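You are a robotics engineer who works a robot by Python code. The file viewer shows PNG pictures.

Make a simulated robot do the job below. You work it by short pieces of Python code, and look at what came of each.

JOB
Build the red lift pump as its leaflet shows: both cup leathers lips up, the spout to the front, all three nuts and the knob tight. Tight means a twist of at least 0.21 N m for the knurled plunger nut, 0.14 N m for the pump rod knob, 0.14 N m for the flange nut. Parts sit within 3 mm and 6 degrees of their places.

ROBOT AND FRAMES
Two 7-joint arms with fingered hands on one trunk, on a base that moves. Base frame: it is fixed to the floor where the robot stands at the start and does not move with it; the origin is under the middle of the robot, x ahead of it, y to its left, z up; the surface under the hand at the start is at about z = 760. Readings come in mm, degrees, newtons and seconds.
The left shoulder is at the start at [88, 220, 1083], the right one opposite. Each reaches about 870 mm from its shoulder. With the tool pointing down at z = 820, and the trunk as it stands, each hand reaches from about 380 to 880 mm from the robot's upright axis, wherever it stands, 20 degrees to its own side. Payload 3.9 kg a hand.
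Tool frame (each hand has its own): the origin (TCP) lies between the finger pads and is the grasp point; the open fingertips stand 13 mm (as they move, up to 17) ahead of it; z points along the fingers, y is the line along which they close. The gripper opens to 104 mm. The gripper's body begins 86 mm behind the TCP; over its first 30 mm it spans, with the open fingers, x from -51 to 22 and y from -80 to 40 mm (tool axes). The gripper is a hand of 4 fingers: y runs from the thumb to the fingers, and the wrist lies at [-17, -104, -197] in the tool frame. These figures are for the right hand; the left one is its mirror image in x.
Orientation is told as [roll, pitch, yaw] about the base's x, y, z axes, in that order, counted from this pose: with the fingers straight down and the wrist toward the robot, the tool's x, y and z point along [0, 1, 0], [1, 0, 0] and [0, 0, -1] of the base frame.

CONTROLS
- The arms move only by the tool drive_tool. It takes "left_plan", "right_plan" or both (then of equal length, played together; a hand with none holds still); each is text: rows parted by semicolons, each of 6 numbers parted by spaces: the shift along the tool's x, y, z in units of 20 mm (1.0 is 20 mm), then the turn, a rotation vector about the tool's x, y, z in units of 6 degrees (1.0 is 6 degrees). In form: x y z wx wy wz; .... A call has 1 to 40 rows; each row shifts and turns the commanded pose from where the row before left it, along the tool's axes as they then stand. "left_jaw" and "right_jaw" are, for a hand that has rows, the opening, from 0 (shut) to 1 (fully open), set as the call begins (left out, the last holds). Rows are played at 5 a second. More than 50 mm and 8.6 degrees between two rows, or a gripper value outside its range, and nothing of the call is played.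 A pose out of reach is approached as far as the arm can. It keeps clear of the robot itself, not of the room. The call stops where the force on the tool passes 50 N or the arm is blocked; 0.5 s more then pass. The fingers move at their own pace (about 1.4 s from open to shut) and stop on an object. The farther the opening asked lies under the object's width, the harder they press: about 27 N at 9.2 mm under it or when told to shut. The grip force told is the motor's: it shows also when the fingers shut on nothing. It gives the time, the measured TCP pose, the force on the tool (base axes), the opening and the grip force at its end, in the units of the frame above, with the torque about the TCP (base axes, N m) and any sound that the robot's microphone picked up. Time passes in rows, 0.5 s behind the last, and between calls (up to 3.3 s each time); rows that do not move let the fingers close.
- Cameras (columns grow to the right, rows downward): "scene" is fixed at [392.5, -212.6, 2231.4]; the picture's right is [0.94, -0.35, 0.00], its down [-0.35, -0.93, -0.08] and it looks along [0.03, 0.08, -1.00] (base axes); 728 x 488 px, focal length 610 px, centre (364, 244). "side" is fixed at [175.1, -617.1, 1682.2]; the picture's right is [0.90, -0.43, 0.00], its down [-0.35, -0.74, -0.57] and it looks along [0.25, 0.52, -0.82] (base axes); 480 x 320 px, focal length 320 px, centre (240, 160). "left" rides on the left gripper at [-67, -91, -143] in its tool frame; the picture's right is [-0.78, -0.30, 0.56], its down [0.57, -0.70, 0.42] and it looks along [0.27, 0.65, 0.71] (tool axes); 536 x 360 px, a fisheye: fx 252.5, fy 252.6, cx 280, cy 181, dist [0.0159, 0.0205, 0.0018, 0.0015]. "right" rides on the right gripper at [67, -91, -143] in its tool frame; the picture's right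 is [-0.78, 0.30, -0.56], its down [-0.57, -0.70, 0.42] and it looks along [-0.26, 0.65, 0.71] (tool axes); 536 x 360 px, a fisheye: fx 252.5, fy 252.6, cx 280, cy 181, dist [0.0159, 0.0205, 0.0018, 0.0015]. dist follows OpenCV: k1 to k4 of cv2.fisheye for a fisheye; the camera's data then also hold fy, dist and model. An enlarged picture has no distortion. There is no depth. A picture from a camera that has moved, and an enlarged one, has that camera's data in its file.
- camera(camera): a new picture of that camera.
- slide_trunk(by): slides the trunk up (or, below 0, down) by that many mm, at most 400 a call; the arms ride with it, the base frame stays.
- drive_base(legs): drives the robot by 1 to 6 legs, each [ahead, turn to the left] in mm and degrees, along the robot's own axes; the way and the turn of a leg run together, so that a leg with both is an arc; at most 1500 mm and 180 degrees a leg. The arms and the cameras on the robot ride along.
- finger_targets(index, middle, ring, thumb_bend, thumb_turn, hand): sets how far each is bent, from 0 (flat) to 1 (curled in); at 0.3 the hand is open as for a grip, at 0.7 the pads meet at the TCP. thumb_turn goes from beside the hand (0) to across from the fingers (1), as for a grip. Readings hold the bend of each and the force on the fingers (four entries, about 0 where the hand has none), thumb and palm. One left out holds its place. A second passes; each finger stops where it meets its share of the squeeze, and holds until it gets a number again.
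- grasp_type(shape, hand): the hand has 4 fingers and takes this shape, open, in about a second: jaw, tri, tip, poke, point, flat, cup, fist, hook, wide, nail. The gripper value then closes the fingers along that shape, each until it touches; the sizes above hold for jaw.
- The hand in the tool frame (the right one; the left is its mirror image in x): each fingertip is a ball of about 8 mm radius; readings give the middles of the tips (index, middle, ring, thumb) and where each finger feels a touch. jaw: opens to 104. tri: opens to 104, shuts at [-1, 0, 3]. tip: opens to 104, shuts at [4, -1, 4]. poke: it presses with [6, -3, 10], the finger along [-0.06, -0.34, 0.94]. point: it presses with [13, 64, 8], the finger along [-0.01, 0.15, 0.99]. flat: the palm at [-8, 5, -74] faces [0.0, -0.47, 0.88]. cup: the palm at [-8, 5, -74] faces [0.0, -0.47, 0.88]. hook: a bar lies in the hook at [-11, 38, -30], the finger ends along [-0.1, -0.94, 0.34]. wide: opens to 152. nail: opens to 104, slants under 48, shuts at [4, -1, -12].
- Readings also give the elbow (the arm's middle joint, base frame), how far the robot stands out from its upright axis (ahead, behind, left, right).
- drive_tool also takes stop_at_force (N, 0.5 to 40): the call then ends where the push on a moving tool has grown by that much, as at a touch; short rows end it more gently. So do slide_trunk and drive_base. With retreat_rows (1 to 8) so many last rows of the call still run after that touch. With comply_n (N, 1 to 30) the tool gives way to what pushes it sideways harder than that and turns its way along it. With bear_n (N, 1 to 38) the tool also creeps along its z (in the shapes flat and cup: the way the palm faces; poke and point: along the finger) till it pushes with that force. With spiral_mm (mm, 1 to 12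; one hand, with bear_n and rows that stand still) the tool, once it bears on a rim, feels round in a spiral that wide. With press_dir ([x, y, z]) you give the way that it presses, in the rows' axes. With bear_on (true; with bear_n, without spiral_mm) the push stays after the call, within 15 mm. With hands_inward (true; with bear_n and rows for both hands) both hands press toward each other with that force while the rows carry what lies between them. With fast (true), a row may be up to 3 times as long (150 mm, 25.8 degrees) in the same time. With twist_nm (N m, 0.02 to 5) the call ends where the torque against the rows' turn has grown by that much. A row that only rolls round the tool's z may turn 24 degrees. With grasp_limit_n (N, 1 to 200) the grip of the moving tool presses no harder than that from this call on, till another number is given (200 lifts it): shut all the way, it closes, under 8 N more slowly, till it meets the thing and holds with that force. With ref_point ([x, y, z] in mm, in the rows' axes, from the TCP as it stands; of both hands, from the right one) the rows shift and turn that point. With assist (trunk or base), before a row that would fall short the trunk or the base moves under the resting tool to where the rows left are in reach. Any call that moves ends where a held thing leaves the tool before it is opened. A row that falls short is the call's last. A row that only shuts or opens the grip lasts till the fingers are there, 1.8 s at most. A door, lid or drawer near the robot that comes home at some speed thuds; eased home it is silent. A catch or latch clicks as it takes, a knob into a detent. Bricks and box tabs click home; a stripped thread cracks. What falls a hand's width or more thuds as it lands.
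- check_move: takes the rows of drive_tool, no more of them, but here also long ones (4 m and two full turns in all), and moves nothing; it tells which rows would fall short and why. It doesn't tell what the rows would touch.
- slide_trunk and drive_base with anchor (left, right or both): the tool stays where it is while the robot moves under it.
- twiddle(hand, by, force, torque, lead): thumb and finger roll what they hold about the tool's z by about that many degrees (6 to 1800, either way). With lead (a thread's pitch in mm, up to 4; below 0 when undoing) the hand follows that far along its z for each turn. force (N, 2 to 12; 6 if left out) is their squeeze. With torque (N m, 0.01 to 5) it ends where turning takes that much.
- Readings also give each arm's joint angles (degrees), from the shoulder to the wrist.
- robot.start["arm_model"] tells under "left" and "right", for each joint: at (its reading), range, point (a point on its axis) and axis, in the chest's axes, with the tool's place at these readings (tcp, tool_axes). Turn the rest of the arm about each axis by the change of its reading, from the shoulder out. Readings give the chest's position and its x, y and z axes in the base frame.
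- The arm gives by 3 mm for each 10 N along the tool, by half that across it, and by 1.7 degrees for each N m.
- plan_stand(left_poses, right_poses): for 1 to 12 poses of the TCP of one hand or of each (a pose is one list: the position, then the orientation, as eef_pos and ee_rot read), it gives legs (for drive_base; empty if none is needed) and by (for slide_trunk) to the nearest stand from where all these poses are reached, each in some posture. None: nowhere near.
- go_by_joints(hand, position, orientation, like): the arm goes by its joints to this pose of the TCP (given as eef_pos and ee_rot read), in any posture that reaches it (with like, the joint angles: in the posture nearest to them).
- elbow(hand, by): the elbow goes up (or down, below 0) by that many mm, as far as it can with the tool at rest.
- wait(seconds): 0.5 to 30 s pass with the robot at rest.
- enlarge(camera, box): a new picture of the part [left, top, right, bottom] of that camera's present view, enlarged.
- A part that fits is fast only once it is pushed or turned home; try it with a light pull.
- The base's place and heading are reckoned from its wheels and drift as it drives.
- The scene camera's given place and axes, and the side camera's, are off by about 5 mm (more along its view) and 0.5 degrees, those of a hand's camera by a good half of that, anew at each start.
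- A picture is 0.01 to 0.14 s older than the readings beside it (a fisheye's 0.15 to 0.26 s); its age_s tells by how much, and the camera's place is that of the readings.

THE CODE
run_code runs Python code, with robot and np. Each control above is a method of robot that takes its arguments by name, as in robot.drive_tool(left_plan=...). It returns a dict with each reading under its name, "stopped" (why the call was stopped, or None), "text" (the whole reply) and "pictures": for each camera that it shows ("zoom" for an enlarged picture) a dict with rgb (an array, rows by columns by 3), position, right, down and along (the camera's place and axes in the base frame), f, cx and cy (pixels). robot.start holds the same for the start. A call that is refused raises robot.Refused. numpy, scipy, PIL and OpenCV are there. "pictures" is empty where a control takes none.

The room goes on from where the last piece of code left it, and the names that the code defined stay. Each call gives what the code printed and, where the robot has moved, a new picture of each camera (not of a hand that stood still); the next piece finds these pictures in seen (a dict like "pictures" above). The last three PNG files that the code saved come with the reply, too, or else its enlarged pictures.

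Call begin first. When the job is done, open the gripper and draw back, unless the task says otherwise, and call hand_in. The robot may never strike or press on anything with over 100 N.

Request:
begin()

```text
The code runs in /workdir/runs/start0.
clock: 0.0
left_eef_pos: [601.7, 184.8, 1072.9]
left_ee_rot: [0.0, 0.0, 0.0]
left_contact_force: [0.1, -0.5, 1.1]
left_torque: [-0.02, -0.02, -0.01]
left_gripper_width: 103.5
left_finger_force: 0.1
left_shape: jaw
left_bend: [0.3, 0.3, 0.3, 0.3, 0.98]
left_finger forces: [0.0, 0.0, 0.1, 0.0, 0.0, 0.1]
left_fingertips: [[-12.1, 59.2, 3.0], [11.2, 59.8, 3.9], [34.7, 60.1, -0.8], [-0.3, -60.0, 0.6]]
left_joint angles: [62.9, 56.1, -27.3, 111.3, 59.6, -102.4, 50.7]
left_elbow: [310.4, 409.2, 1054.5]
right_eef_pos: [468.2, -336.5, 1056.9]
right_ee_rot: [0.0, 0.0, -0.1]
right_contact_force: [0.3, 0.0, 0.2]
right_torque: [0.02, 0.0, 0.0]
right_gripper_width: 103.5
right_finger_force: 0.0
right_shape: jaw
right_bend: [0.3, 0.3, 0.3, 0.3, 0.98]
right_finger forces: [0.0, 0.0, 0.0, 0.1, 0.0, 0.1]
right_fingertips: [[12.7, 58.5, 2.7], [-10.8, 60.1, 3.5], [-36.1, 58.9, -0.4], [0.3, -60.7, 1.7]]
right_joint angles: [51.5, 129.7, -32.5, 134.9, 107.5, -54.9, 38.4]
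right_elbow: [25.4, -458.4, 1234.3]
trunk travel left (down, up): [-525.0, 415.0]
robot x, y, heading: [0.6, -1.3, -0.1]
stands out: [679.0, 235.0, 487.0, 539.0]
chest position: [-0.3, 0.2, 1071.3]
chest axes: [[1.0, 0.0, -0.0002], [0.0, 1.0, 0.0], [0.0002, 0.0, 1.0]]
at 0 s; pictures: scene, right, left, side
```

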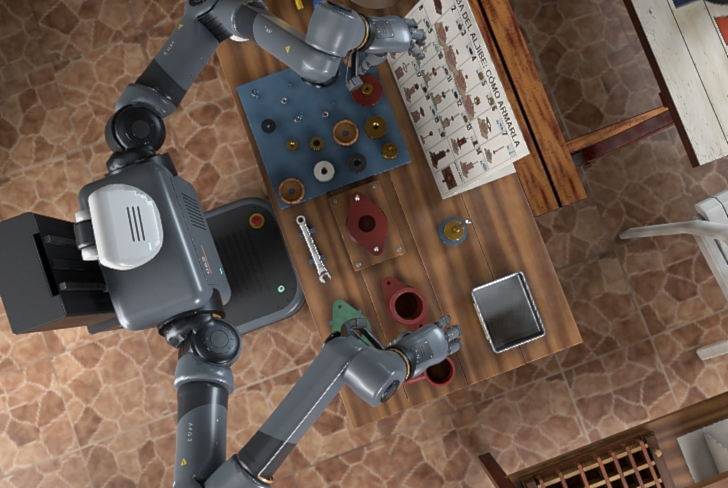

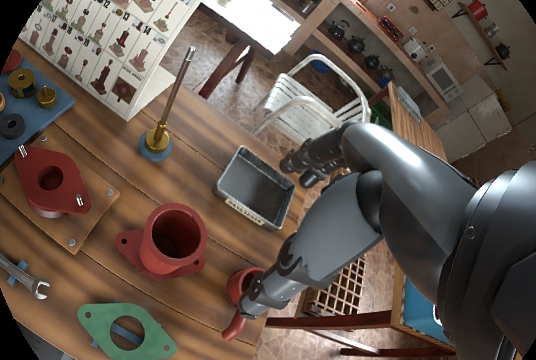

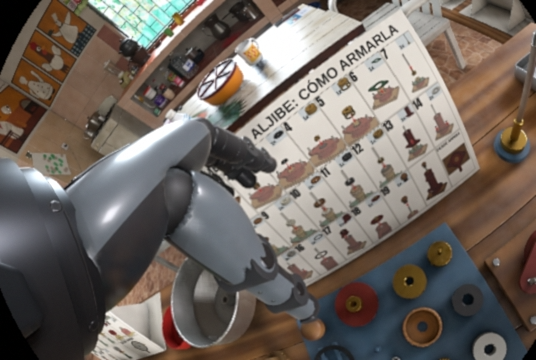

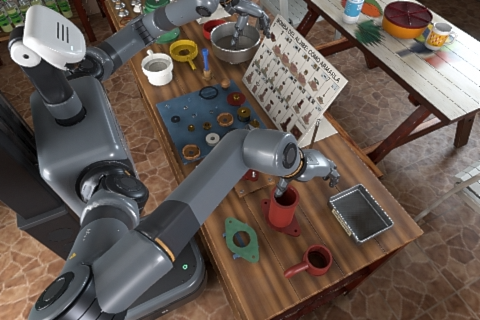

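```python
print(robot.start.keys())
print(robot.start["arm_model"])
import time
from PIL import Image
def save(p,name):
    Image.fromarray(np.asarray(p['rgb']).astype(np.uint8)).save(name)
r=robot.enlarge(camera="left",box=[230,10,490,290]); save(r['pictures']['zoom'],'a.png')
print(r['text'])
r=robot.enlarge(camera="scene",box=[225,50,425,220]); save(r['pictures']['zoom'],'b.png')
r=robot.enlarge(camera="scene",box=[280,170,560,420]); save(r['pictures']['zoom'],'c.png')
print({k:v for k,v in r['pictures']['zoom'].items() if k!='rgb'})
```

```text
dict_keys(['stopped', 'text', 'clock', 'left_eef_pos', 'left_ee_rot', 'left_contact_force', 'left_torque', 'left_gripper_width', 'left_finger_force', 'left_shape', 'left_bend', 'left_finger forces', 'left_fingertips', 'left_joint angles', 'left_elbow', 'right_eef_pos', 'right_ee_rot', 'right_contact_force', 'right_torque', 'right_gripper_width', 'right_finger_force', 'right_shape', 'right_bend', 'right_finger forces', 'right_fingertips', 'right_joint angles', 'right_elbow', 'trunk travel left (down, up)', 'robot x, y, heading', 'stands out', 'chest position', 'chest axes', 'pictures', 'arm_model'])
{'left': {'at': [62.85, 56.15, -27.31, 111.34, 59.58, -102.4, 50.69], 'range': [[-66.0, 170.0], [-23.0, 147.0], [-147.0, 147.0], [2.0, 144.0], [-164.0, 164.0], [-115.0, 115.0], [-172.0, 172.0]], 'point': [[69.8, 153.6, 0.1], [88.1, 219.8, 10.7], [148.1, 281.0, -2.5], [307.9, 407.9, -17.9], [374.1, 339.2, 42.9], [496.7, 203.1, 197.6], [529.8, 203.1, 153.7]], 'axis': [[0.0, -0.9554, -0.2955], [0.4561, -0.2629, 0.8502], [-0.6919, -0.7055, 0.153], [0.2879, -0.4641, -0.8377], [-0.3648, 0.7556, -0.544], [-0.6178, -0.6336, -0.4658], [-0.602, 0.0, 0.7985]], 'slides': [False, False, False, False, False, False, False], 'tcp': [601.2, 186.3,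 1.1], 'tool_axes': [[-0.0002, 1.0, -0.0001], [1.0, 0.0002, 0.0002], [0.0002, -0.0001, -1.0]]}, 'right': {'at': [51.54, 129.66, -32.53, 134.87, 107.5, -54.94, 38.38], 'range': [[-66.0, 170.0], [-23.0, 147.0], [-147.0, 147.0], [2.0, 144.0], [-164.0, 164.0], [-115.0, 115.0], [-172.0, 172.0]], 'point': [[69.8, -153.5, 0.1], [85.9, -220.7, 7.5], [59.9, -291.2, 50.9], [26.6, -458.4, 164.0], [133.1, -422.2, 175.0], [362.5, -352.8, 181.3], [395.7, -352.8, 137.4]], 'axis': [[0.0, -0.9553, 0.2956], [-0.6218, -0.2314, -0.7482], [-0.2994, -0.8125, 0.5002], [-0.2757, 0.5755, 0.7699], [0.8585, 0.5077, -0.072], [0.4952, -0.7845, 0.3733], [0.602, 0.0, -0.7985]], 'slides': [False, False, False, False, False, False, False], 'tcp': [467.0, -336.0, -15.2], 'tool_axes': [[0.0007, 1.0, 0.0006], [1.0, -0.0007, 0.0002], [0.0002, 0.0006, -1.0]]}}
1.30 times; it has an f, cx and cy of its own
{'position': array([ 392.5, -212.6, 2231.4]), 'right': array([ 0.9369, -0.3495,  0.    ]), 'down': array([-0.3484, -0.9339, -0.0804]), 'along': array([ 0.0281,  0.0754, -0.9968]), 'f': 1191.3, 'cx': 254.7, 'cy': 144.4, 'age_s': 0.028}
at 0 s; pictures: a.png, b.png, c.png
```

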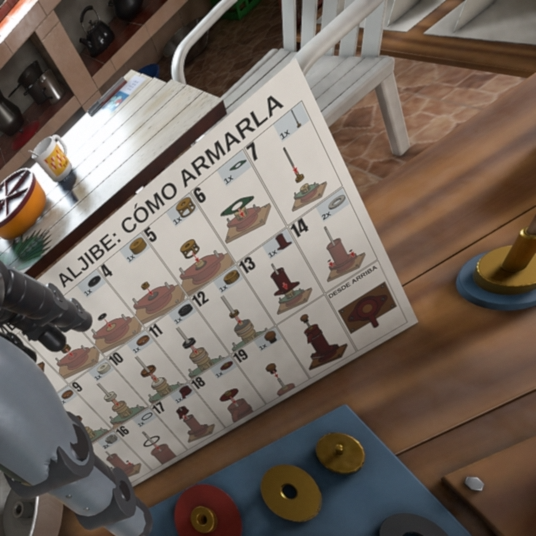

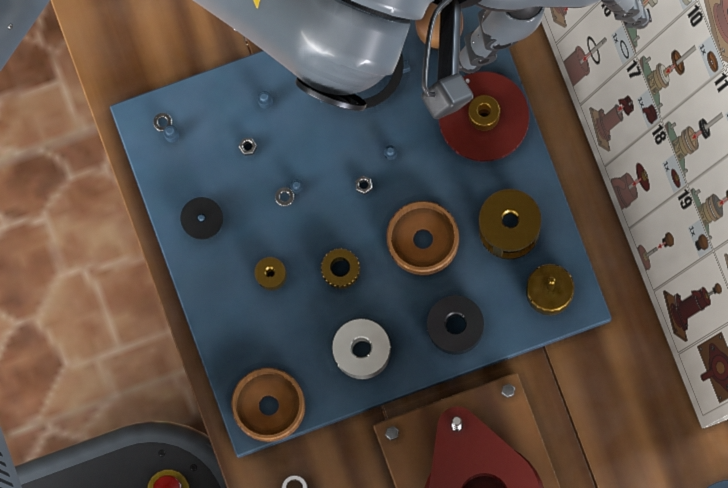

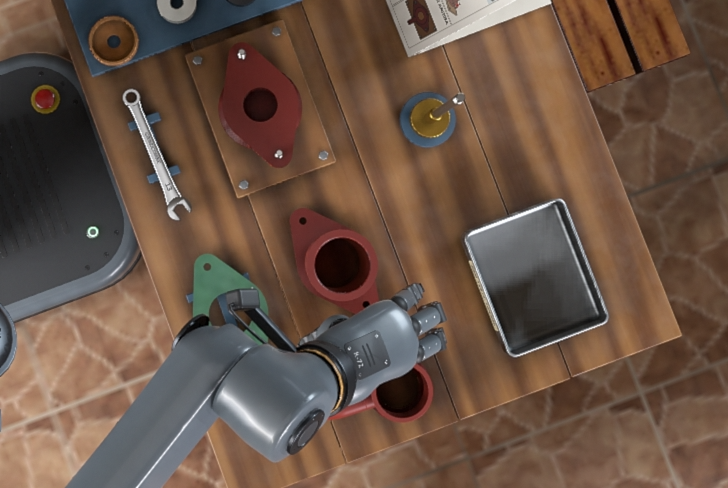

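```python
lib = r'''
import numpy as np, cv2, time
from PIL import Image, ImageDraw
from scipy.spatial.transform import Rotation as Rot
np.set_printoptions(precision=2,suppress=True,linewidth=160)
R0=np.array([[0,1,0],[1,0,0],[0,0,-1.]]).T
def rpy2R(rpy): return Rot.from_euler('xyz',rpy,degrees=True).as_matrix()@R0
def R2rpy(R): return Rot.from_matrix(R@R0.T).as_euler('xyz',degrees=True)
def save(p,name):
    a=p['rgb'] if isinstance(p,dict) else p
    Image.fromarray(np.asarray(a).astype(np.uint8)).save(name)
def ray(p,u,v):
    if p.get('dist') is not None and p.get('model','')!='':
        K=np.array([[p['f'],0,p['cx']],[0,p.get('fy',p['f']),p['cy']],[0,0,1.]])
        xy=cv2.fisheye.undistortPoints(np.array([[[u,v]]],float),K,np.array(p['dist'],float))[0,0]
    else: xy=[(u-p['cx'])/p['f'],(v-p['cy'])/p.get('fy',p['f'])]
    d=xy[0]*np.array(p['right'])+xy[1]*np.array(p['down'])+np.array(p['along'])
    return np.array(p['position'],float),d/np.linalg.norm(d)
def atz(p,u,v,z):
    o,d=ray(p,u,v); return o+d*(z-o[2])/d[2]
def proj(p,X):
    X=np.atleast_2d(np.array(X,float))-np.array(p['position'])
    c=np.stack([X@np.array(p['right']),X@np.array(p['down']),X@np.array(p['along'])],1)
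    if p.get('dist') is not None and p.get('model','')!='':
        r=np.hypot(c[:,0],c[:,1]); th=np.arctan2(r,c[:,2]); k=p['dist']
        td=th*(1+k[0]*th**2+k[1]*th**4+k[2]*th**6+k[3]*th**8)
        s=td/np.maximum(r,1e-9)
        o=np.stack([p['cx']+p['f']*c[:,0]*s,p['cy']+p.get('fy',p['f'])*c[:,1]*s],1)
    else: o=np.stack([p['cx']+p['f']*c[:,0]/c[:,2],p['cy']+p.get('fy',p['f'])*c[:,1]/c[:,2]],1)
    return o[0] if len(o)==1 else o
def tri(obs):
    A=np.zeros((3,3));b=np.zeros(3);rs=[]
    for p,u,v in obs:
        o,d=ray(p,u,v);M=np.eye(3)-np.outer(d,d);A+=M;b+=M@o;rs.append((o,M))
    X=np.linalg.solve(A,b)
    return X,[float(np.round(np.linalg.norm(M@(X-o)),2)) for o,M in rs]
'''
open('/workdir/lib.py','w').write(lib); exec(lib)
S=dict(robot.start)
print({k:v for k,v in S['pictures']['left'].items() if k!='rgb'})
def zoom(cam,box,name=None):
    r=robot.enlarge(camera=cam,box=[int(b) for b in box]); p=r['pictures']['zoom']
    if name: save(p,name)
    return p
zoom('left',[340,40,460,160],'a.png');zoom('left',[380,110,480,210],'b.png');zoom('scene',[385,0,535,200],'c.png')
```

```text
{'position': array([ 510.7,  119.7, 1215.6]), 'right': array([-0.3 , -0.78, -0.56]), 'down': array([-0.7 ,  0.57, -0.42]), 'along': array([ 0.65,  0.27, -0.71]), 'f': 252.5, 'cx': 280.0, 'cy': 181.0, 'fy': 252.6, 'dist': array([0.02, 0.02, 0.  , 0.  ]), 'model': 'fisheye', 'age_s': 0.181}
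at 0 s; pictures: a.png, b.png, c.png
```

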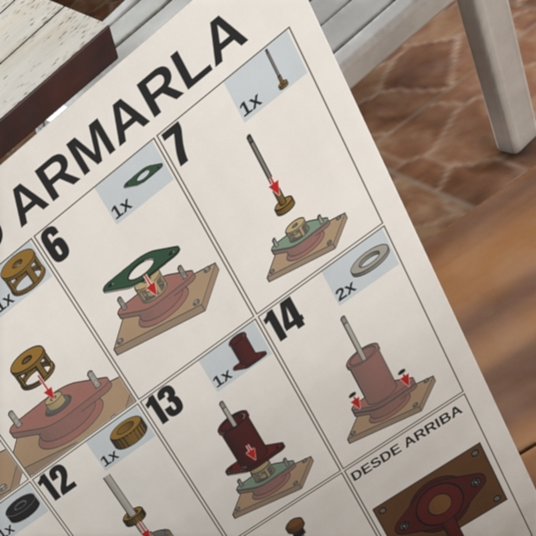

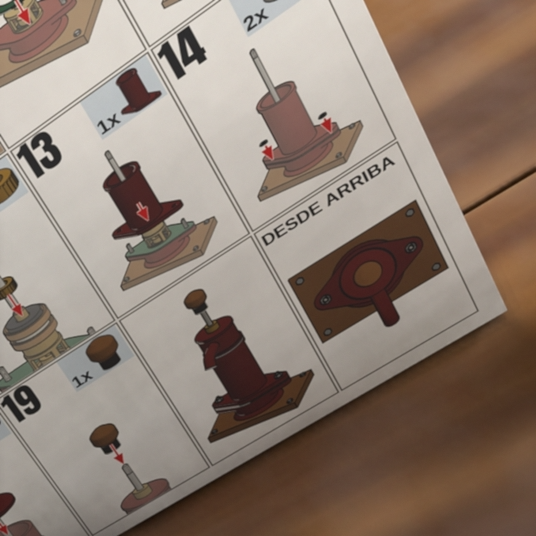

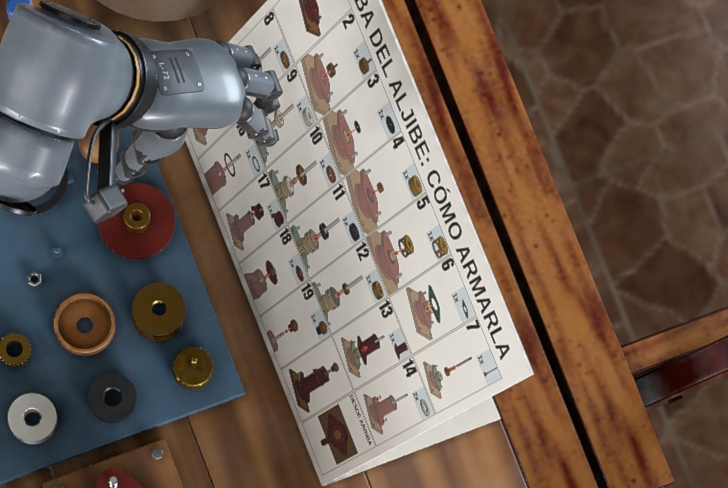

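```python
lib2 = r'''
def upd(r):
    global S
    for k,v in r.items():
        if k!='pictures': S[k]=v
    return r
def P(h): return np.array(S[h+'_eef_pos'],float)
def RR(h): return rpy2R(S[h+'_ee_rot'])
def brief(r,h=None):
    hs=[h] if h else ['left','right']
    for h in hs:
        if h+'_eef_pos' in r:
            print(h[0].upper(),'pos',np.array(r[h+'_eef_pos']),'rot',np.array(r[h+'_ee_rot']),'F',np.array(r[h+'_contact_force']),'T',np.array(r[h+'_torque']),'w',r[h+'_gripper_width'],'gf',r[h+'_finger_force'],'t',r.get('clock'))
    if r.get('stopped'): print('  STOPPED:',r['stopped'])
    known=set(robot.start.keys())
    ex={k:v for k,v in r.items() if k not in known}
    if ex: print('  extra',ex)
    last=r['text'].strip().split('\n')
    for l in last:
        k=l.split(':')[0]
        if k not in r and not l.startswith('at '): print('  >',l)
def rows_between(p0,Ra,p1,Rb,step=25,astep=7,n=None):
    rv=Rot.from_matrix(Ra.T@Rb).as_rotvec()
    if n is None: n=max(1,int(np.ceil(max(np.linalg.norm(p1-p0)/step,np.degrees(np.linalg.norm(rv))/astep))))
    rows=[];Rc=Ra.copy();dR=Rot.from_rotvec(rv/n).as_matrix()
    for i in range(n):
        rows.append(np.r_[Rc.T@(p1-p0)/n/20,np.degrees(rv/n)/6]);Rc=Rc@dR
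    return rows
def fmt(rows): return '; '.join(' '.join('%.5f'%x for x in r) for r in rows)
def toR(o,h):
    if o is None: return RR(h)
    o=np.array(o,float)
    return o if o.shape==(3,3) else rpy2R(o)
def drive(h,rows,jaw=None,quiet=False,**kw):
    a={h+'_plan':fmt(rows)}
    if jaw is not None: a[h+'_jaw']=float(jaw)
    r=upd(robot.drive_tool(**a,**kw))
    if not quiet or r.get('stopped'): brief(r,h)
    return r
def move(h,p=None,o=None,jaw=None,step=25,astep=7,hold=0,n=None,quiet=False,**kw):
    p1=P(h) if p is None else np.array(p,float); Rb=toR(o,h)
    rows=rows_between(P(h),RR(h),p1,Rb,step,astep,n)+[np.zeros(6)]*hold
    while len(rows)>40:
        r=drive(h,rows[:40],jaw,quiet,**kw); rows=rows[40:]
        if r.get('stopped'): return r
    return drive(h,rows,jaw,quiet,**kw)
def rel(h,d,**kw): return move(h,P(h)+np.array(d,float),**kw)
def check(h,p,o=None):
    rows=rows_between(P(h),RR(h),np.array(p,float),toR(o,h),45,8)
    if len(rows)>40: rows=rows_between(P(h),RR(h),np.array(p,float),toR(o,h),n=40)
    r=robot.check_move(**{h+'_plan':fmt(rows)}); return r['text']
def zoom(cam,box,name=None):
    r=robot.enlarge(camera=cam,box=[int(round(b)) for b in box]); p=r['pictures']['zoom']
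    if name: save(p,name)
    return p
def cam(c): return robot.camera(camera=c)['pictures'][c]
'''
open('/workdir/lib2.py','w').write(lib2); exec(lib2)
print(check('left',[560,380,1080],[0,0,0]))
r=move('left',[560,380,1080],[0,0,0])
print(r['text'])
```

```text
every row is in reach
left fingertips at the last pose, as now bent (base frame): [[619.0, 369.0, 1077.0], [620.0, 392.0, 1076.0], [620.0, 416.0, 1080.0], [500.0, 381.0, 1079.0]]
L pos [ 560.7  381.2 1078.7] rot [-0.1  0.   0. ] F [ 0.4  1.5 -0.2] T [-0.01  0.02  0.  ] w 103.5 gf 0.1 t 2.1
  extra {"left joints allow a turn about the tool's z of": [100.0, -150.0]}
clock: 2.1
left_eef_pos: [560.7, 381.2, 1078.7]
left_ee_rot: [-0.1, 0.0, 0.0]
left_contact_force: [0.4, 1.5, -0.2]
left_torque: [-0.01, 0.02, 0.0]
left_gripper_width: 103.5
left_finger_force: 0.1
left_shape: jaw
left_bend: [0.3, 0.3, 0.3, 0.3, 0.98]
left_finger forces: [0.0, 0.1, 0.0, 0.0, 0.0, 0.0]
left_fingertips: [[-12.1, 59.2, 3.0], [11.2, 59.8, 3.9], [34.7, 60.1, -0.8], [-0.3, -60.0, 0.6]]
left_joint angles: [38.1, 73.6, 0.8, 109.8, 71.4, -97.2, 29.0]
left_elbow: [202.5, 485.0, 1044.2]
right_eef_pos: [468.2, -336.3, 1057.0]
right_ee_rot: [0.0, 0.0, -0.1]
right_contact_force: [0.4, -0.5, 0.3]
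right_torque: [0.0, 0.02, -0.02]
right_gripper_width: 103.5
right_finger_force: 0.0
right_shape: jaw
right_bend: [0.3, 0.3, 0.3, 0.3, 0.98]
right_finger forces: [0.0, 0.0, 0.0, 0.1, 0.0, 0.0]
right_fingertips: [[12.7, 58.5, 2.7], [-10.8, 60.1, 3.5], [-36.1, 58.9, -0.4], [0.3, -60.7, 1.7]]
right_joint angles: [51.5, 129.6, -32.5, 134.8, 107.5, -54.9, 38.4]
right_elbow: [26.9, -455.5, 1236.5]
left joints allow a turn about the tool's z of: [100.0, -150.0]
trunk travel left (down, up): [-525.0, 415.0]
robot x, y, heading: [0.6, -1.3, -0.1]
stands out: [638.0, 235.0, 561.0, 539.0]
chest position: [-0.5, 0.4, 1071.3]
chest axes: [[1.0, 0.0001, 0.0], [-0.0001, 1.0, -0.0002], [0.0, 0.0002, 1.0]]
at 2 s; pictures: scene, left, side
```

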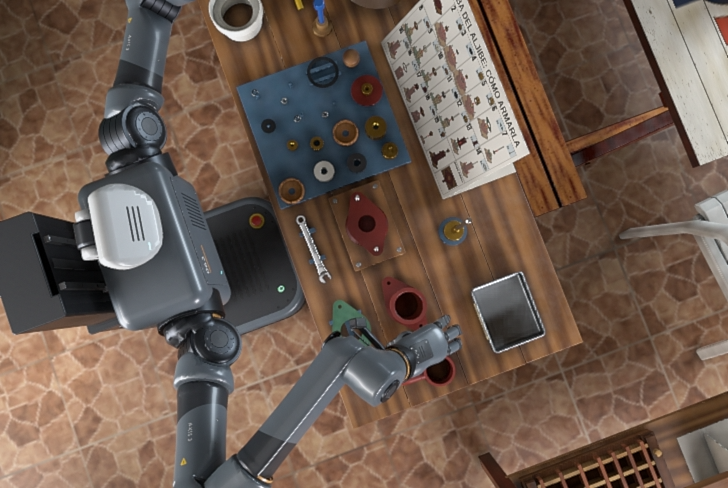

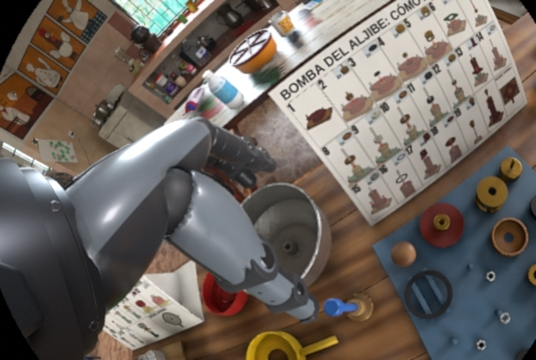

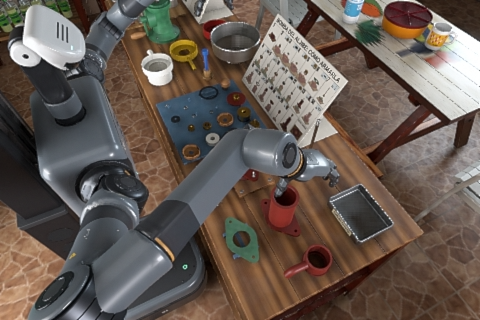

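```python
# build a rectified mosaic of the leaflet from enlarged tiles
def mosaic(camn,boxes): return [zoom(camn,b) for b in boxes]
p0=seen['left']
zoom('left',[280,50,380,150],'a.png');zoom('left',[325,115,425,215],'b.png');zoom('left',[360,20,450,110],'c.png')
```

```text
at 2 s; pictures: a.png, b.png, c.png
```

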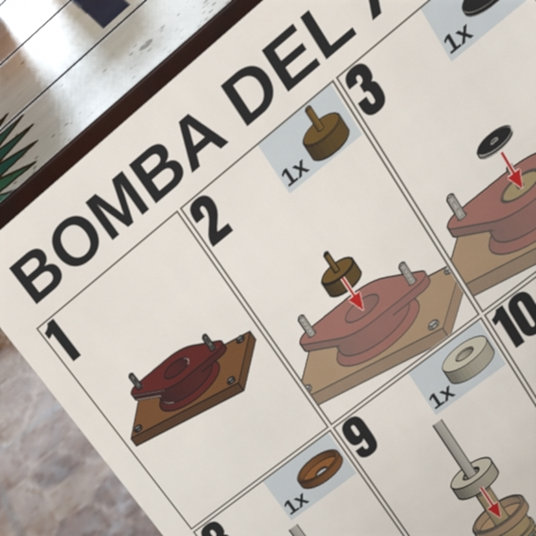

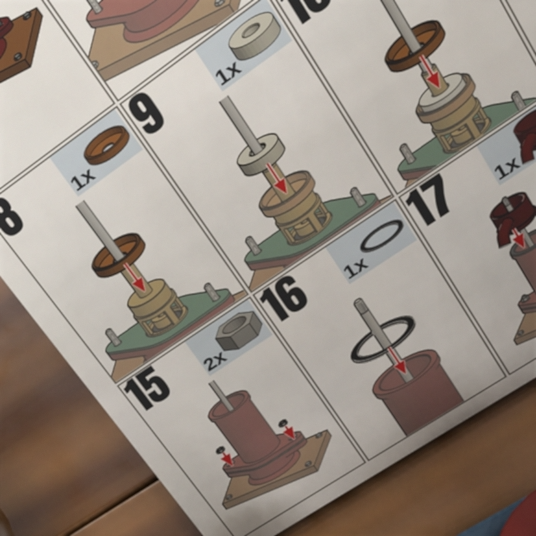

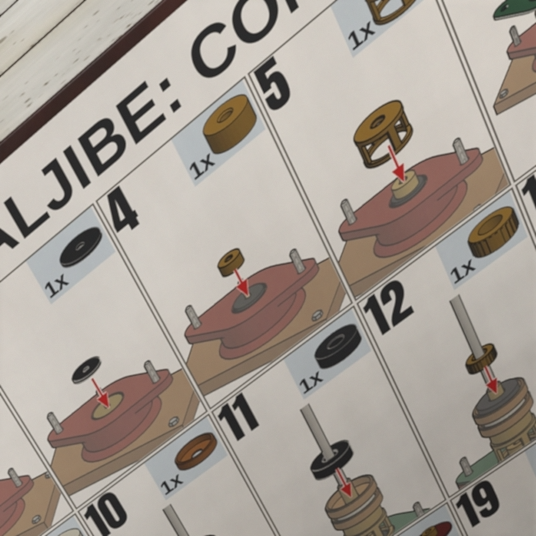

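```python
zoom('left',[395,110,480,195],'a.png');zoom('left',[465,50,535,135],'b.png');zoom('left',[390,65,470,145],'c.png')
```

```text
at 2 s; pictures: a.png, b.png, c.png
```

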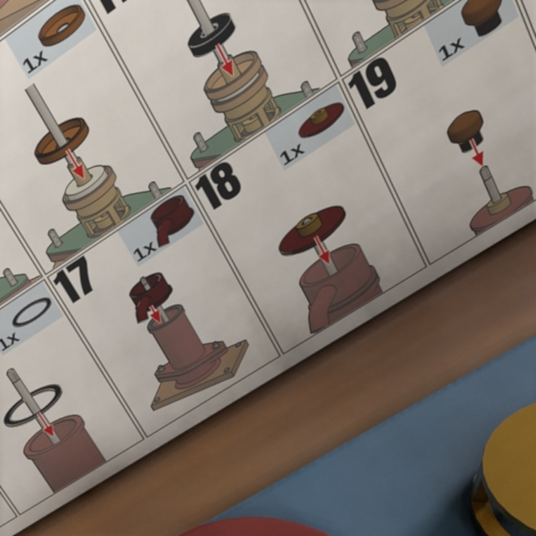

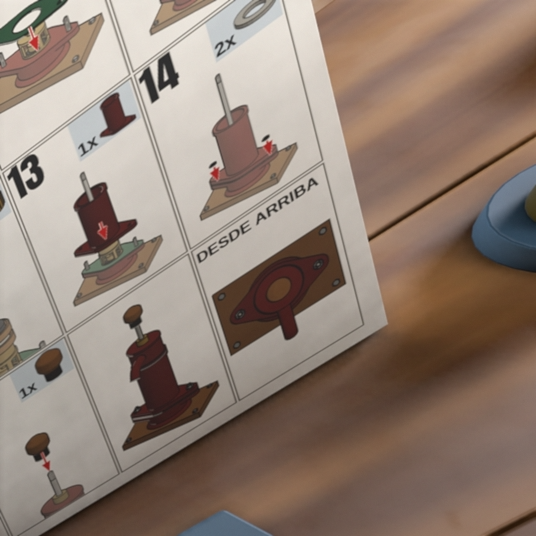

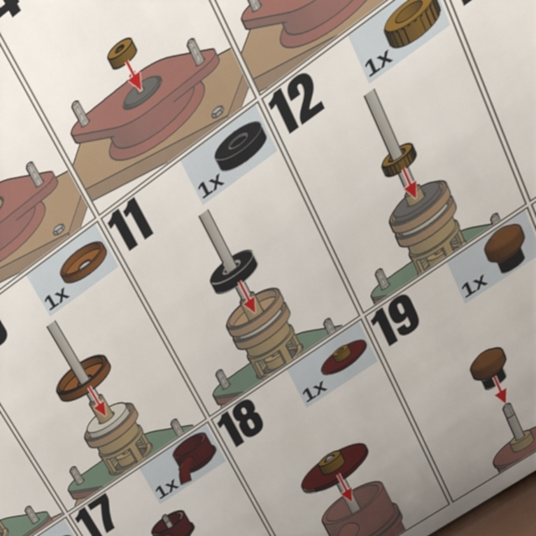

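```python
zoom('left',[380,190,536,360],'a.png');zoom('scene',[230,35,420,215],'b.png');zoom('side',[150,80,280,180],'c.png')
```

```text
at 2 s; pictures: a.png, b.png, c.png
```

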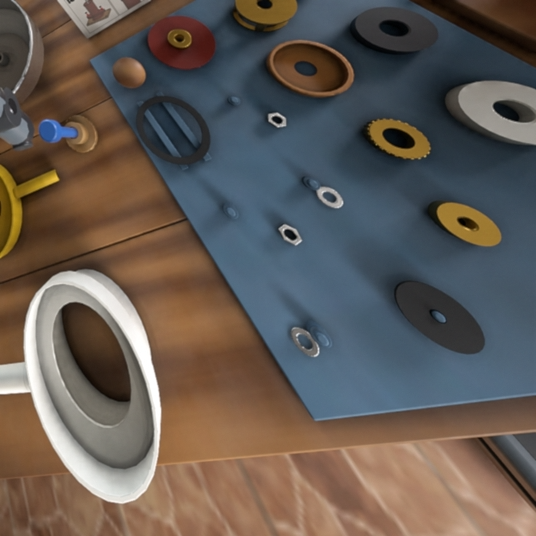

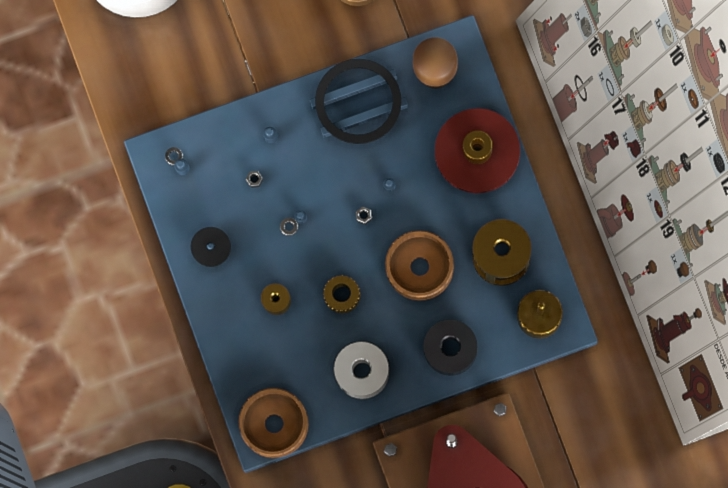

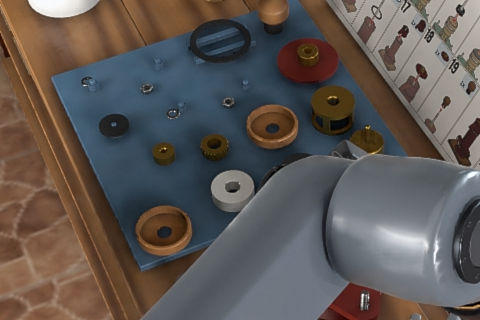

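```python
print(check('right',[480,-520,1080],[0,0,0]))
r=move('right',[480,-520,1080],[0,0,0])
ps=cam('scene')
for n,(u,v,z) in dict(cup1=(292,190,775),white=(324,170,780),black=(357,162,775),seat=(390,151,780),cage=(376,127,795),cup2=(345,132,775),knurl=(317,144,775),weight=(292,145,775),disc=(268,126,775),lid=(367,90,780),knob=(351,58,800),ring=(322,72,775),w1=(255,93,768),n1=(284,101,768),w2=(297,118,768),n2=(325,114,768),base=(367,223,800),rod=(453,231,770),cyl=(407,305,860),gasket=(350,320,770),head=(440,370,800),tray=(508,312,770)).items():
    print(n,atz(ps,u,v,z))
zoom('scene',[290,170,560,420],'a.png');zoom('side',[200,100,400,300],'b.png')
```

```text
every row is in reach
right fingertips at the last pose, as now bent (base frame): [[538.0, -507.0, 1077.0], [539.0, -530.0, 1076.0], [538.0, -554.0, 1080.0], [419.0, -520.0, 1079.0]]
R pos [ 478.6 -518.  1079.7] rot [ 0.1  0.  -0.1] F [-0.4  0.6  0.4] T [-0.01  0.03  0.01] w 103.5 gf 0.0 t 4.3
  extra {"right joints allow a turn about the tool's z of": [90.0, -80.0]}
cup1 [316.56  80.63 775.  ]
white [405.64  98.46 780.  ]
black [487.28  90.04 775.  ]
seat [571.03  86.4  780.  ]
cage [558.35 149.75 795.  ]
cup2 [485.74 169.53 775.  ]
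knurl [411.8  165.47 775.  ]
weight [354.13 184.34 775.  ]
disc [315.45 248.91 775.  ]
lid [571.78 247.17 780.  ]
knob [560.81 328.38 800.  ]
ring [484.91 329.59 775.  ]
w1 [313.06 339.99 768.  ]
n1 [372.93 296.22 768.  ]
w2 [388.28 245.11 768.  ]
n2 [455.9  230.55 768.  ]
base [456.86 -60.22 800.  ]
rod [ 645.32 -147.5   770.  ]
cyl [ 473.42 -270.7   860.  ]
gasket [ 339.12 -260.33  770.  ]
head [ 495.39 -439.91  800.  ]
tray [ 698.13 -374.06  770.  ]
at 4 s; pictures: scene, right, side, a.png, b.png
```

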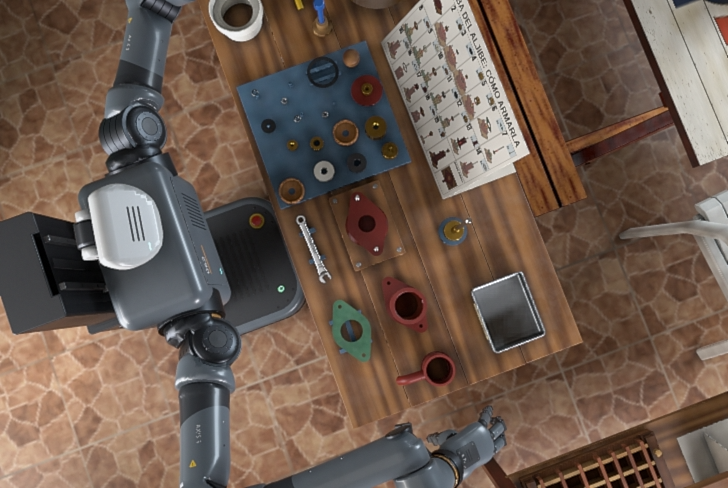

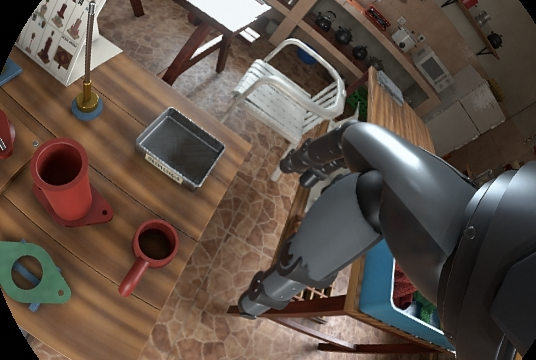

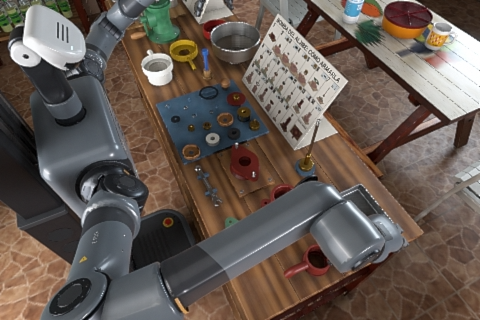

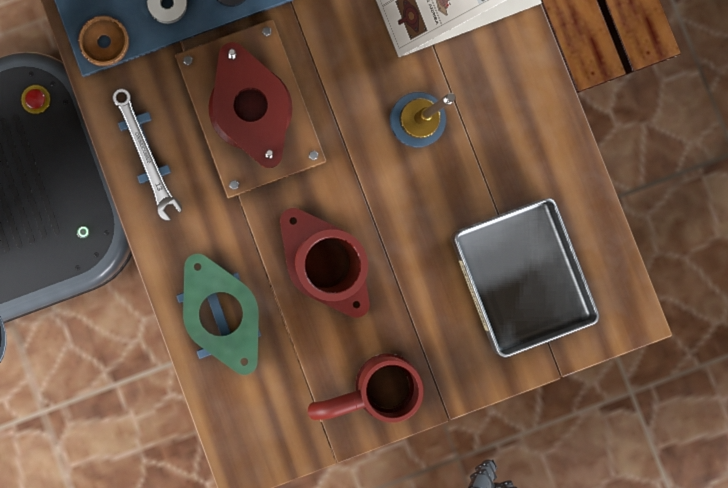

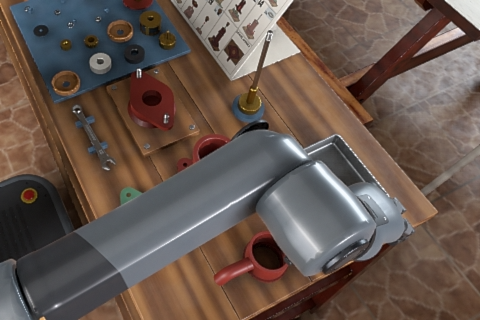

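```python
pr0=robot.start['pictures']['right']; pr=seen['right']
print(tri([(pr0,192,48),(pr,92,3)]), tri([(pr0,157,140),(pr,88,102)]))
print('cyl top',tri([(pr0,178,232),(pr,59,163)]))
zoom('right',[30,0,150,125],'a.png');zoom('right',[120,100,240,220],'b.png');zoom('right',[0,130,190,320],'c.png')
```

```text
(array([ 648.62, -157.02, 1004.16]), [1.23, 1.23]) (array([ 655.16, -155.02,  773.02]), [2.04, 2.04])
cyl top (array([ 480.  , -283.87,  900.62]), [1.95, 1.95])
at 4 s; pictures: a.png, b.png, c.png
```

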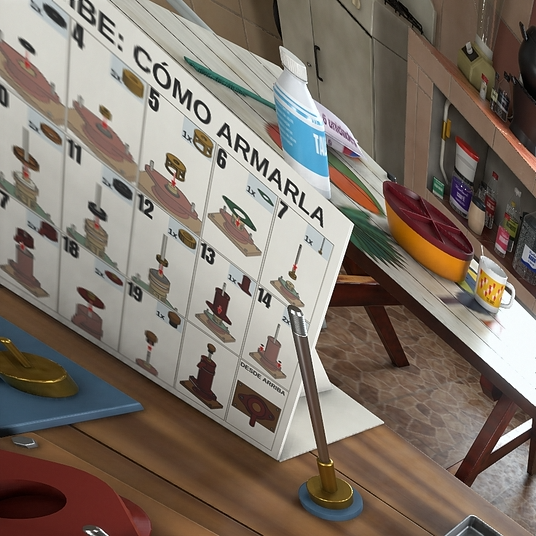

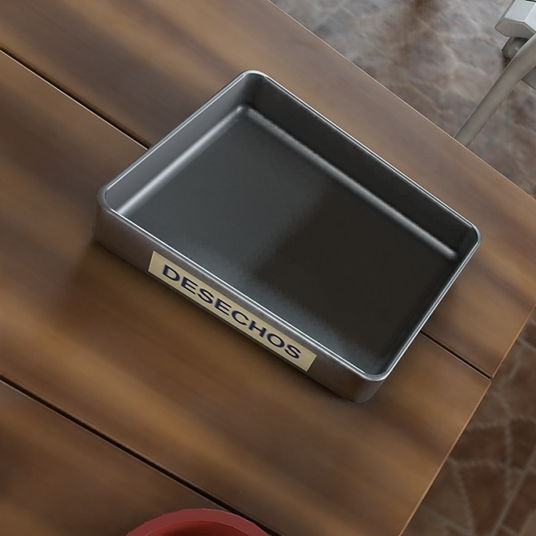

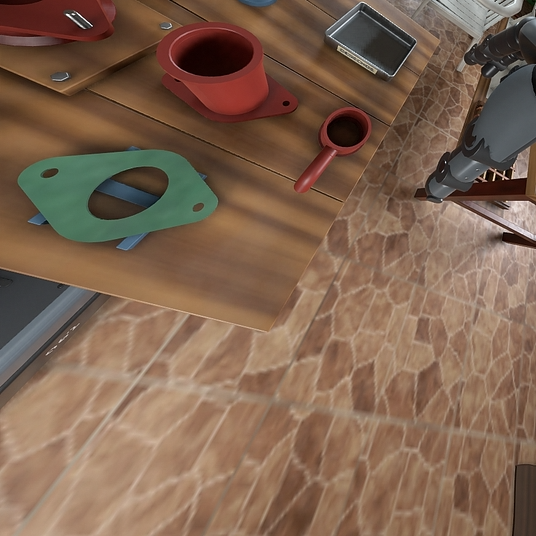

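```python
for h,p,o in [('left',[316,80,780],[0,0,0]),('left',[313,340,775],[0,0,0]),('left',[315,249,780],[0,0,0]),('left',[457,-60,800],[0,0,0]),('left',[457,-60,1120],[0,0,0]),('left',[571,247,790],[0,0,0]),('left',[457,-60,850],[0,0,-45]),('right',[339,-260,780],[0,0,0]),('right',[650,-155,1000],[0,0,0]),('right',[457,-60,1250],[0,0,0]),('right',[457,-60,820],[0,0,0]),('right',[316,80,780],[0,0,45]),('right',[571,86,780],[0,0,30])]:
    print(h,p,o,check(h,p,o).split('\n')[0][:400])
for sh in ['tip','tri','nail']:
    r=upd(robot.grasp_type(shape=sh,hand='left')); print(sh,r['left_fingertips'],r['left_bend'],r['left_gripper_width'])
    save(cam('left'),sh+'.png')
```

```text
left [316, 80, 780] [0, 0, 0] left hand would fall short: row 5, 6, 7, 8, 9, 10, 11 (row 5: joint 4, 6 at its end (1 is at the shoulder); short by 24.0 mm and 0.0 degrees; the last pose is in reach with the trunk moved by 50.0 mm; with assist the robot looks for a place from which the rows are in reach)
left [313, 340, 775] [0, 0, 0] left hand would fall short: row 6, 7, 8, 9 (row 6: joint 4, 6 at its end (1 is at the shoulder); short by 44.0 mm and 0.0 degrees; another posture of the arm reaches the last pose; with assist the robot looks for a place from which the rows are in reach)
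left [315, 249, 780] [0, 0, 0] left hand would fall short: row 5, 6, 7, 8, 9, 10 (row 5: joint 4, 6 at its end (1 is at the shoulder); short by 11.0 mm and 0.0 degrees; the last pose is in reach with the trunk moved by 100.0 mm; with assist the robot looks for a place from which the rows are in reach)
left [457, -60, 800] [0, 0, 0] every row is in reach
left [457, -60, 1120] [0, 0, 0] every row is in reach
left [571, 247, 790] [0, 0, 0] every row is in reach
left [457, -60, 850] [0, 0, -45] every row is in reach
right [339, -260, 780] [0, 0, 0] right hand would fall short: row 5, 6, 7, 8, 9, 10 (row 5: joint 2, 4 at its end (1 is at the shoulder); short by 22.0 mm and 0.0 degrees; the last pose is in reach with the trunk moved by 50.0 mm; with assist the robot looks for a place from which the rows are in reach)
right [650, -155, 1000] [0, 0, 0] every row is in reach
right [457, -60, 1250] [0, 0, 0] every row is in reach
right [457, -60, 820] [0, 0, 0] right hand would fall short: row 6, 7, 8, 9, 10 (row 6: joint 2, 4 at its end (1 is at the shoulder); short by 7.0 mm and 0.0 degrees; another posture of the arm reaches the last pose; with assist the robot looks for a place from which the rows are in reach)
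right [316, 80, 780] [0, 0, 45] right hand would fall short: row 6, 7, 8, 9, 10, 11, 12, 13, 14, 15, 16 (row 6: joint 2, 4 at its end (1 is at the shoulder); short by 32.0 mm and 2.0 degrees; another posture of the arm reaches the last pose; with assist the robot looks for a place from which the rows are in reach)
right [571, 86, 780] [0, 0, 30] every row is in reach
tip [[-11.6, 58.1, 2.7], [11.2, -2.6, -44.2], [30.1, -7.6, -50.3], [-0.3, -60.0, 0.6]] [0.32, 0.92, 0.93, 0.3, 0.98] 98.5
tri [[-11.8, 59.4, 2.9], [10.8, 55.2, 4.0], [29.6, -6.5, -53.8], [-0.3, -60.0, 0.6]] [0.3, 0.34, 0.95, 0.3, 0.98] 102.1
nail [[-12.3, 57.6, 3.2], [11.0, -2.5, -44.8], [29.6, -6.5, -53.8], [-0.3, -60.0, 0.6]] [0.32, 0.92, 0.95, 0.3, 0.98] 98.0
at 7 s; pictures: scene, left, side, tip.png, tri.png, nail.png
```

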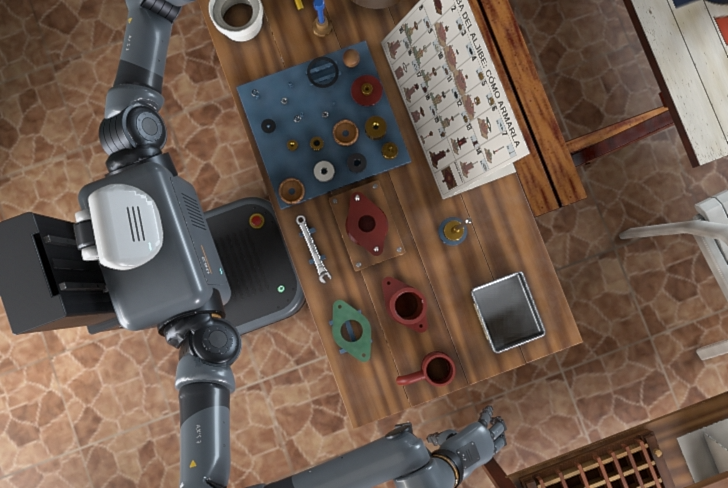

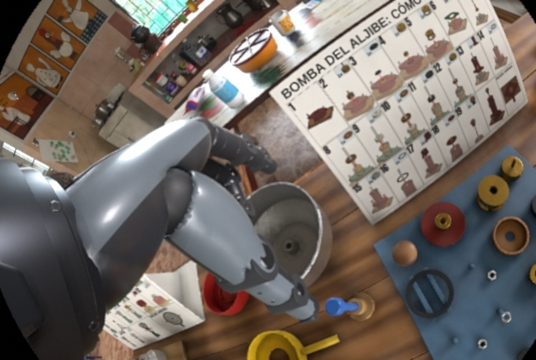

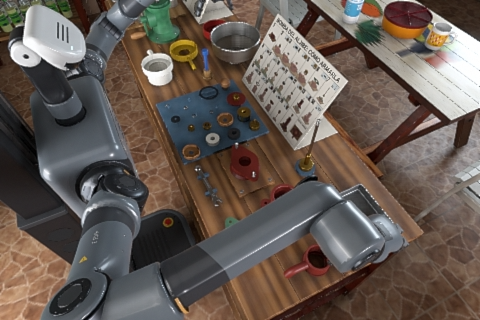

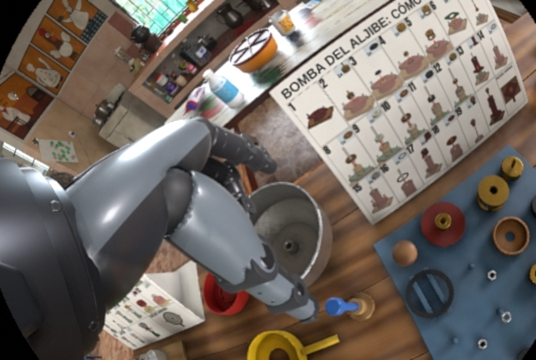

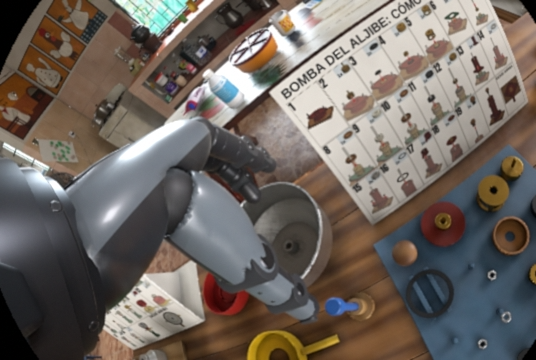

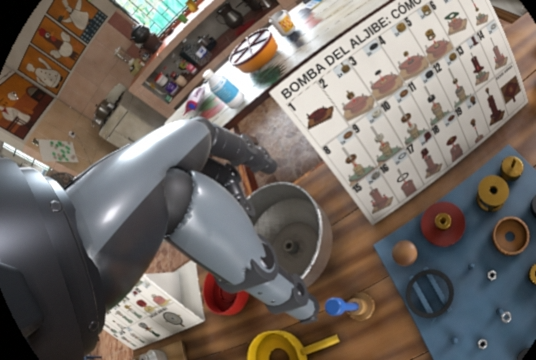

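```python
r=upd(robot.drive_base(legs=[[-120,0]])); print(r['text'])
```

```text
clock: 8.7
left_eef_pos: [434.5, 380.9, 1080.8]
left_ee_rot: [0.0, -0.1, 0.1]
left_contact_force: [-0.2, 0.0, -0.4]
left_torque: [0.0, 0.04, -0.04]
left_gripper_width: 98.2
left_finger_force: 0.0
left_shape: nail
left_bend: [0.32, 0.93, 0.95, 0.3, 0.98]
left_finger forces: [0.0, 0.0, 0.1, 0.0, 0.0, 0.0]
left_fingertips: [[-12.3, 57.6, 3.2], [10.9, -2.7, -45.8], [29.6, -6.5, -53.8], [-0.3, -60.0, 0.6]]
left_joint angles: [38.1, 73.6, 0.8, 109.9, 71.3, -97.2, 29.1]
left_elbow: [78.5, 483.7, 1041.3]
right_eef_pos: [355.2, -518.5, 1079.1]
right_ee_rot: [0.0, -0.1, -0.1]
right_contact_force: [-0.1, 0.0, -0.7]
right_torque: [0.0, 0.01, -0.01]
right_gripper_width: 103.8
right_finger_force: 0.0
right_shape: jaw
right_bend: [0.3, 0.3, 0.3, 0.3, 0.98]
right_finger forces: [0.0, 0.0, 0.1, 0.1, 0.0, 0.1]
right_fingertips: [[12.7, 58.5, 2.7], [-10.8, 60.1, 3.5], [-34.4, 59.6, 0.2], [0.3, -60.7, 1.7]]
right_joint angles: [54.7, 127.7, -46.1, 106.4, 119.2, -58.8, 3.8]
right_elbow: [-91.9, -466.1, 1224.6]
trunk travel left (down, up): [-525.0, 415.0]
robot x, y, heading: [-120.5, -3.0, 0.3]
stands out: [627.0, 235.0, 560.0, 572.0]
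chest position: [-125.2, -0.4, 1072.2]
chest axes: [[1.0, 0.0009, 0.0011], [-0.0009, 1.0, 0.0001], [-0.0011, -0.0001, 1.0]]
at 9 s; pictures: scene, right, left, side
```

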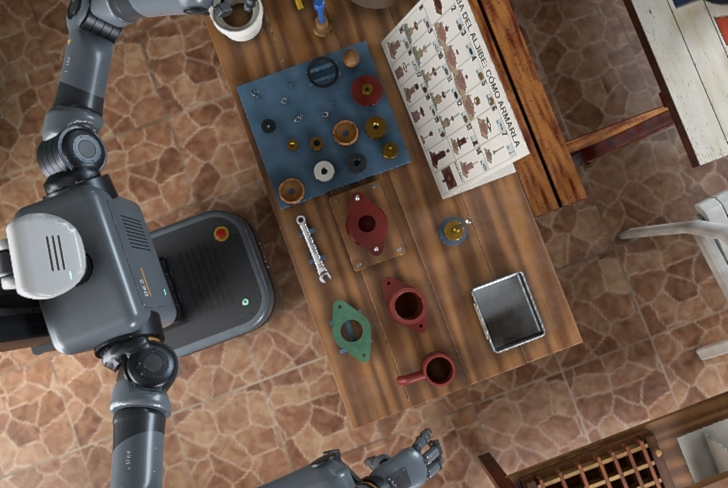

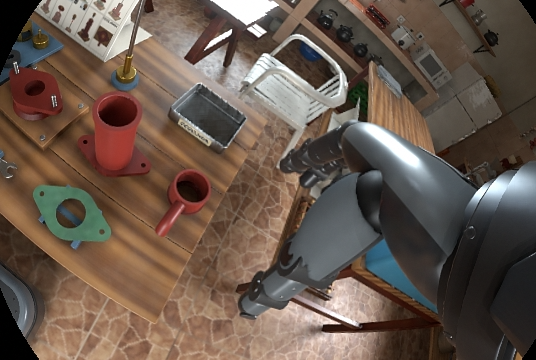

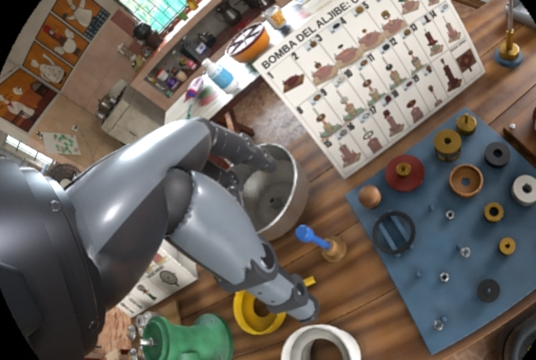

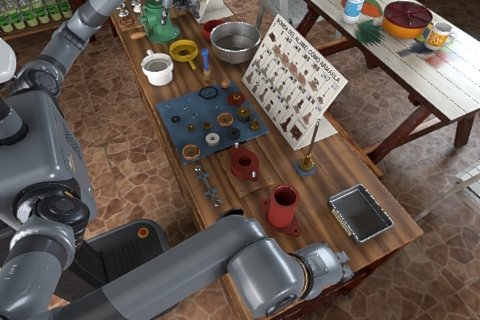

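```python
lib3 = r'''
def Rc(p): return np.array([p['right'],p['down'],p['along']],float).T
def ortho(M):
    U,_,V=np.linalg.svd(M);return U@V
CAL={'left':np.zeros(6),'right':np.zeros(6)}
def fix(p,full,c):
    """apply hand-eye correction (in the full camera's frame) to picture p"""
    q=dict(p); q['raw']={k:np.array(p[k],float) for k in('position','right','down','along')}; q['cam']=c
    q['full']={k:np.array(full[k],float) for k in('position','right','down','along')}
    if c in CAL:
        F=ortho(Rc(full)); D=F@Rot.from_rotvec(np.radians(CAL[c][3:])).as_matrix()@F.T
        for k in('right','down','along'): q[k]=D@np.array(p[k],float)
        q['position']=np.array(p['position'],float)+F@CAL[c][:3]
    return q
def refix(q):
    p=dict(q);p.update(q['raw']);return fix(p,q['full'],q['cam'])
def shot(c):
    f=cam(c);return fix(f,f,c)
def look(c,X,rad=40,name=None,full=None):
    full=full or shot(c)
    u,v=proj(full,X); d=np.linalg.norm(np.array(X)-full['position']); h=max(8,full['f']*rad/d)
    H,W=full['rgb'].shape[:2]
    if not(0<=u<W and 0<=v<H): return None
    h=min(h,H/2-1); u=np.clip(u,h,W-h);v=np.clip(v,h,H-h)
    z=fix(zoom(c,[u-h,v-h,u+h,v+h]),full['raw'],c)
    if name: save(z,name)
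    return z
def tile(ps,name,cols=None,scale=1):
    ims=[np.asarray(p['rgb'] if isinstance(p,dict) else p).astype(np.uint8) for p in ps if p is not None]
    if scale!=1: ims=[cv2.resize(i,None,fx=scale,fy=scale,interpolation=cv2.INTER_CUBIC if scale>1 else cv2.INTER_AREA) for i in ims]
    cols=cols or len(ims);H=max(i.shape[0] for i in ims);W=max(i.shape[1] for i in ims)
    rows=(len(ims)+cols-1)//cols;o=np.zeros((rows*H,cols*W,3),np.uint8)
    for k,i in enumerate(ims): o[k//cols*H:k//cols*H+i.shape[0],k%cols*W:k%cols*W+i.shape[1]]=i
    save(o,name)
'''
open('/workdir/lib3.py','w').write(lib3); exec(lib3)
print(check('left',[400,330,920],[0,0,0]))
r=move('left',[400,330,1000],[0,0,0])
r=move('left',[400,330,900],[0,0,0])
f=shot('left')
tile([look('left',X,30,full=f) for X in [(320,335,768),(380,290,768),(395,238,768),(462,225,768),(322,242,775),(360,178,775)]],'a.png',3)
```

```text
every row is in reach
left fingertips at the last pose, as now bent (base frame): [[460.0, 317.0, 916.0], [399.0, 340.0, 965.0], [395.0, 359.0, 973.0], [342.0, 330.0, 918.0]]
L pos [401.1 329.5 999. ] rot [ 0.  -0.1  0.1] F [ 0.3 -1.1 -0.7] T [ 0.   -0.03 -0.02] w 98.2 gf 0.0 t 10.2
  extra {"left joints allow a turn about the tool's z of": [200.0, -150.0]}
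L pos [400.7 331.5 899.2] rot [0. 0. 0.] F [-0.6  0.1  0.4] T [-0.02 -0.01  0.02] w 98.2 gf 0.1 t 11.4
  extra {"left joints allow a turn about the tool's z of": [210.0, -120.0]}
at 11 s; pictures: scene, left, side, a.png
```

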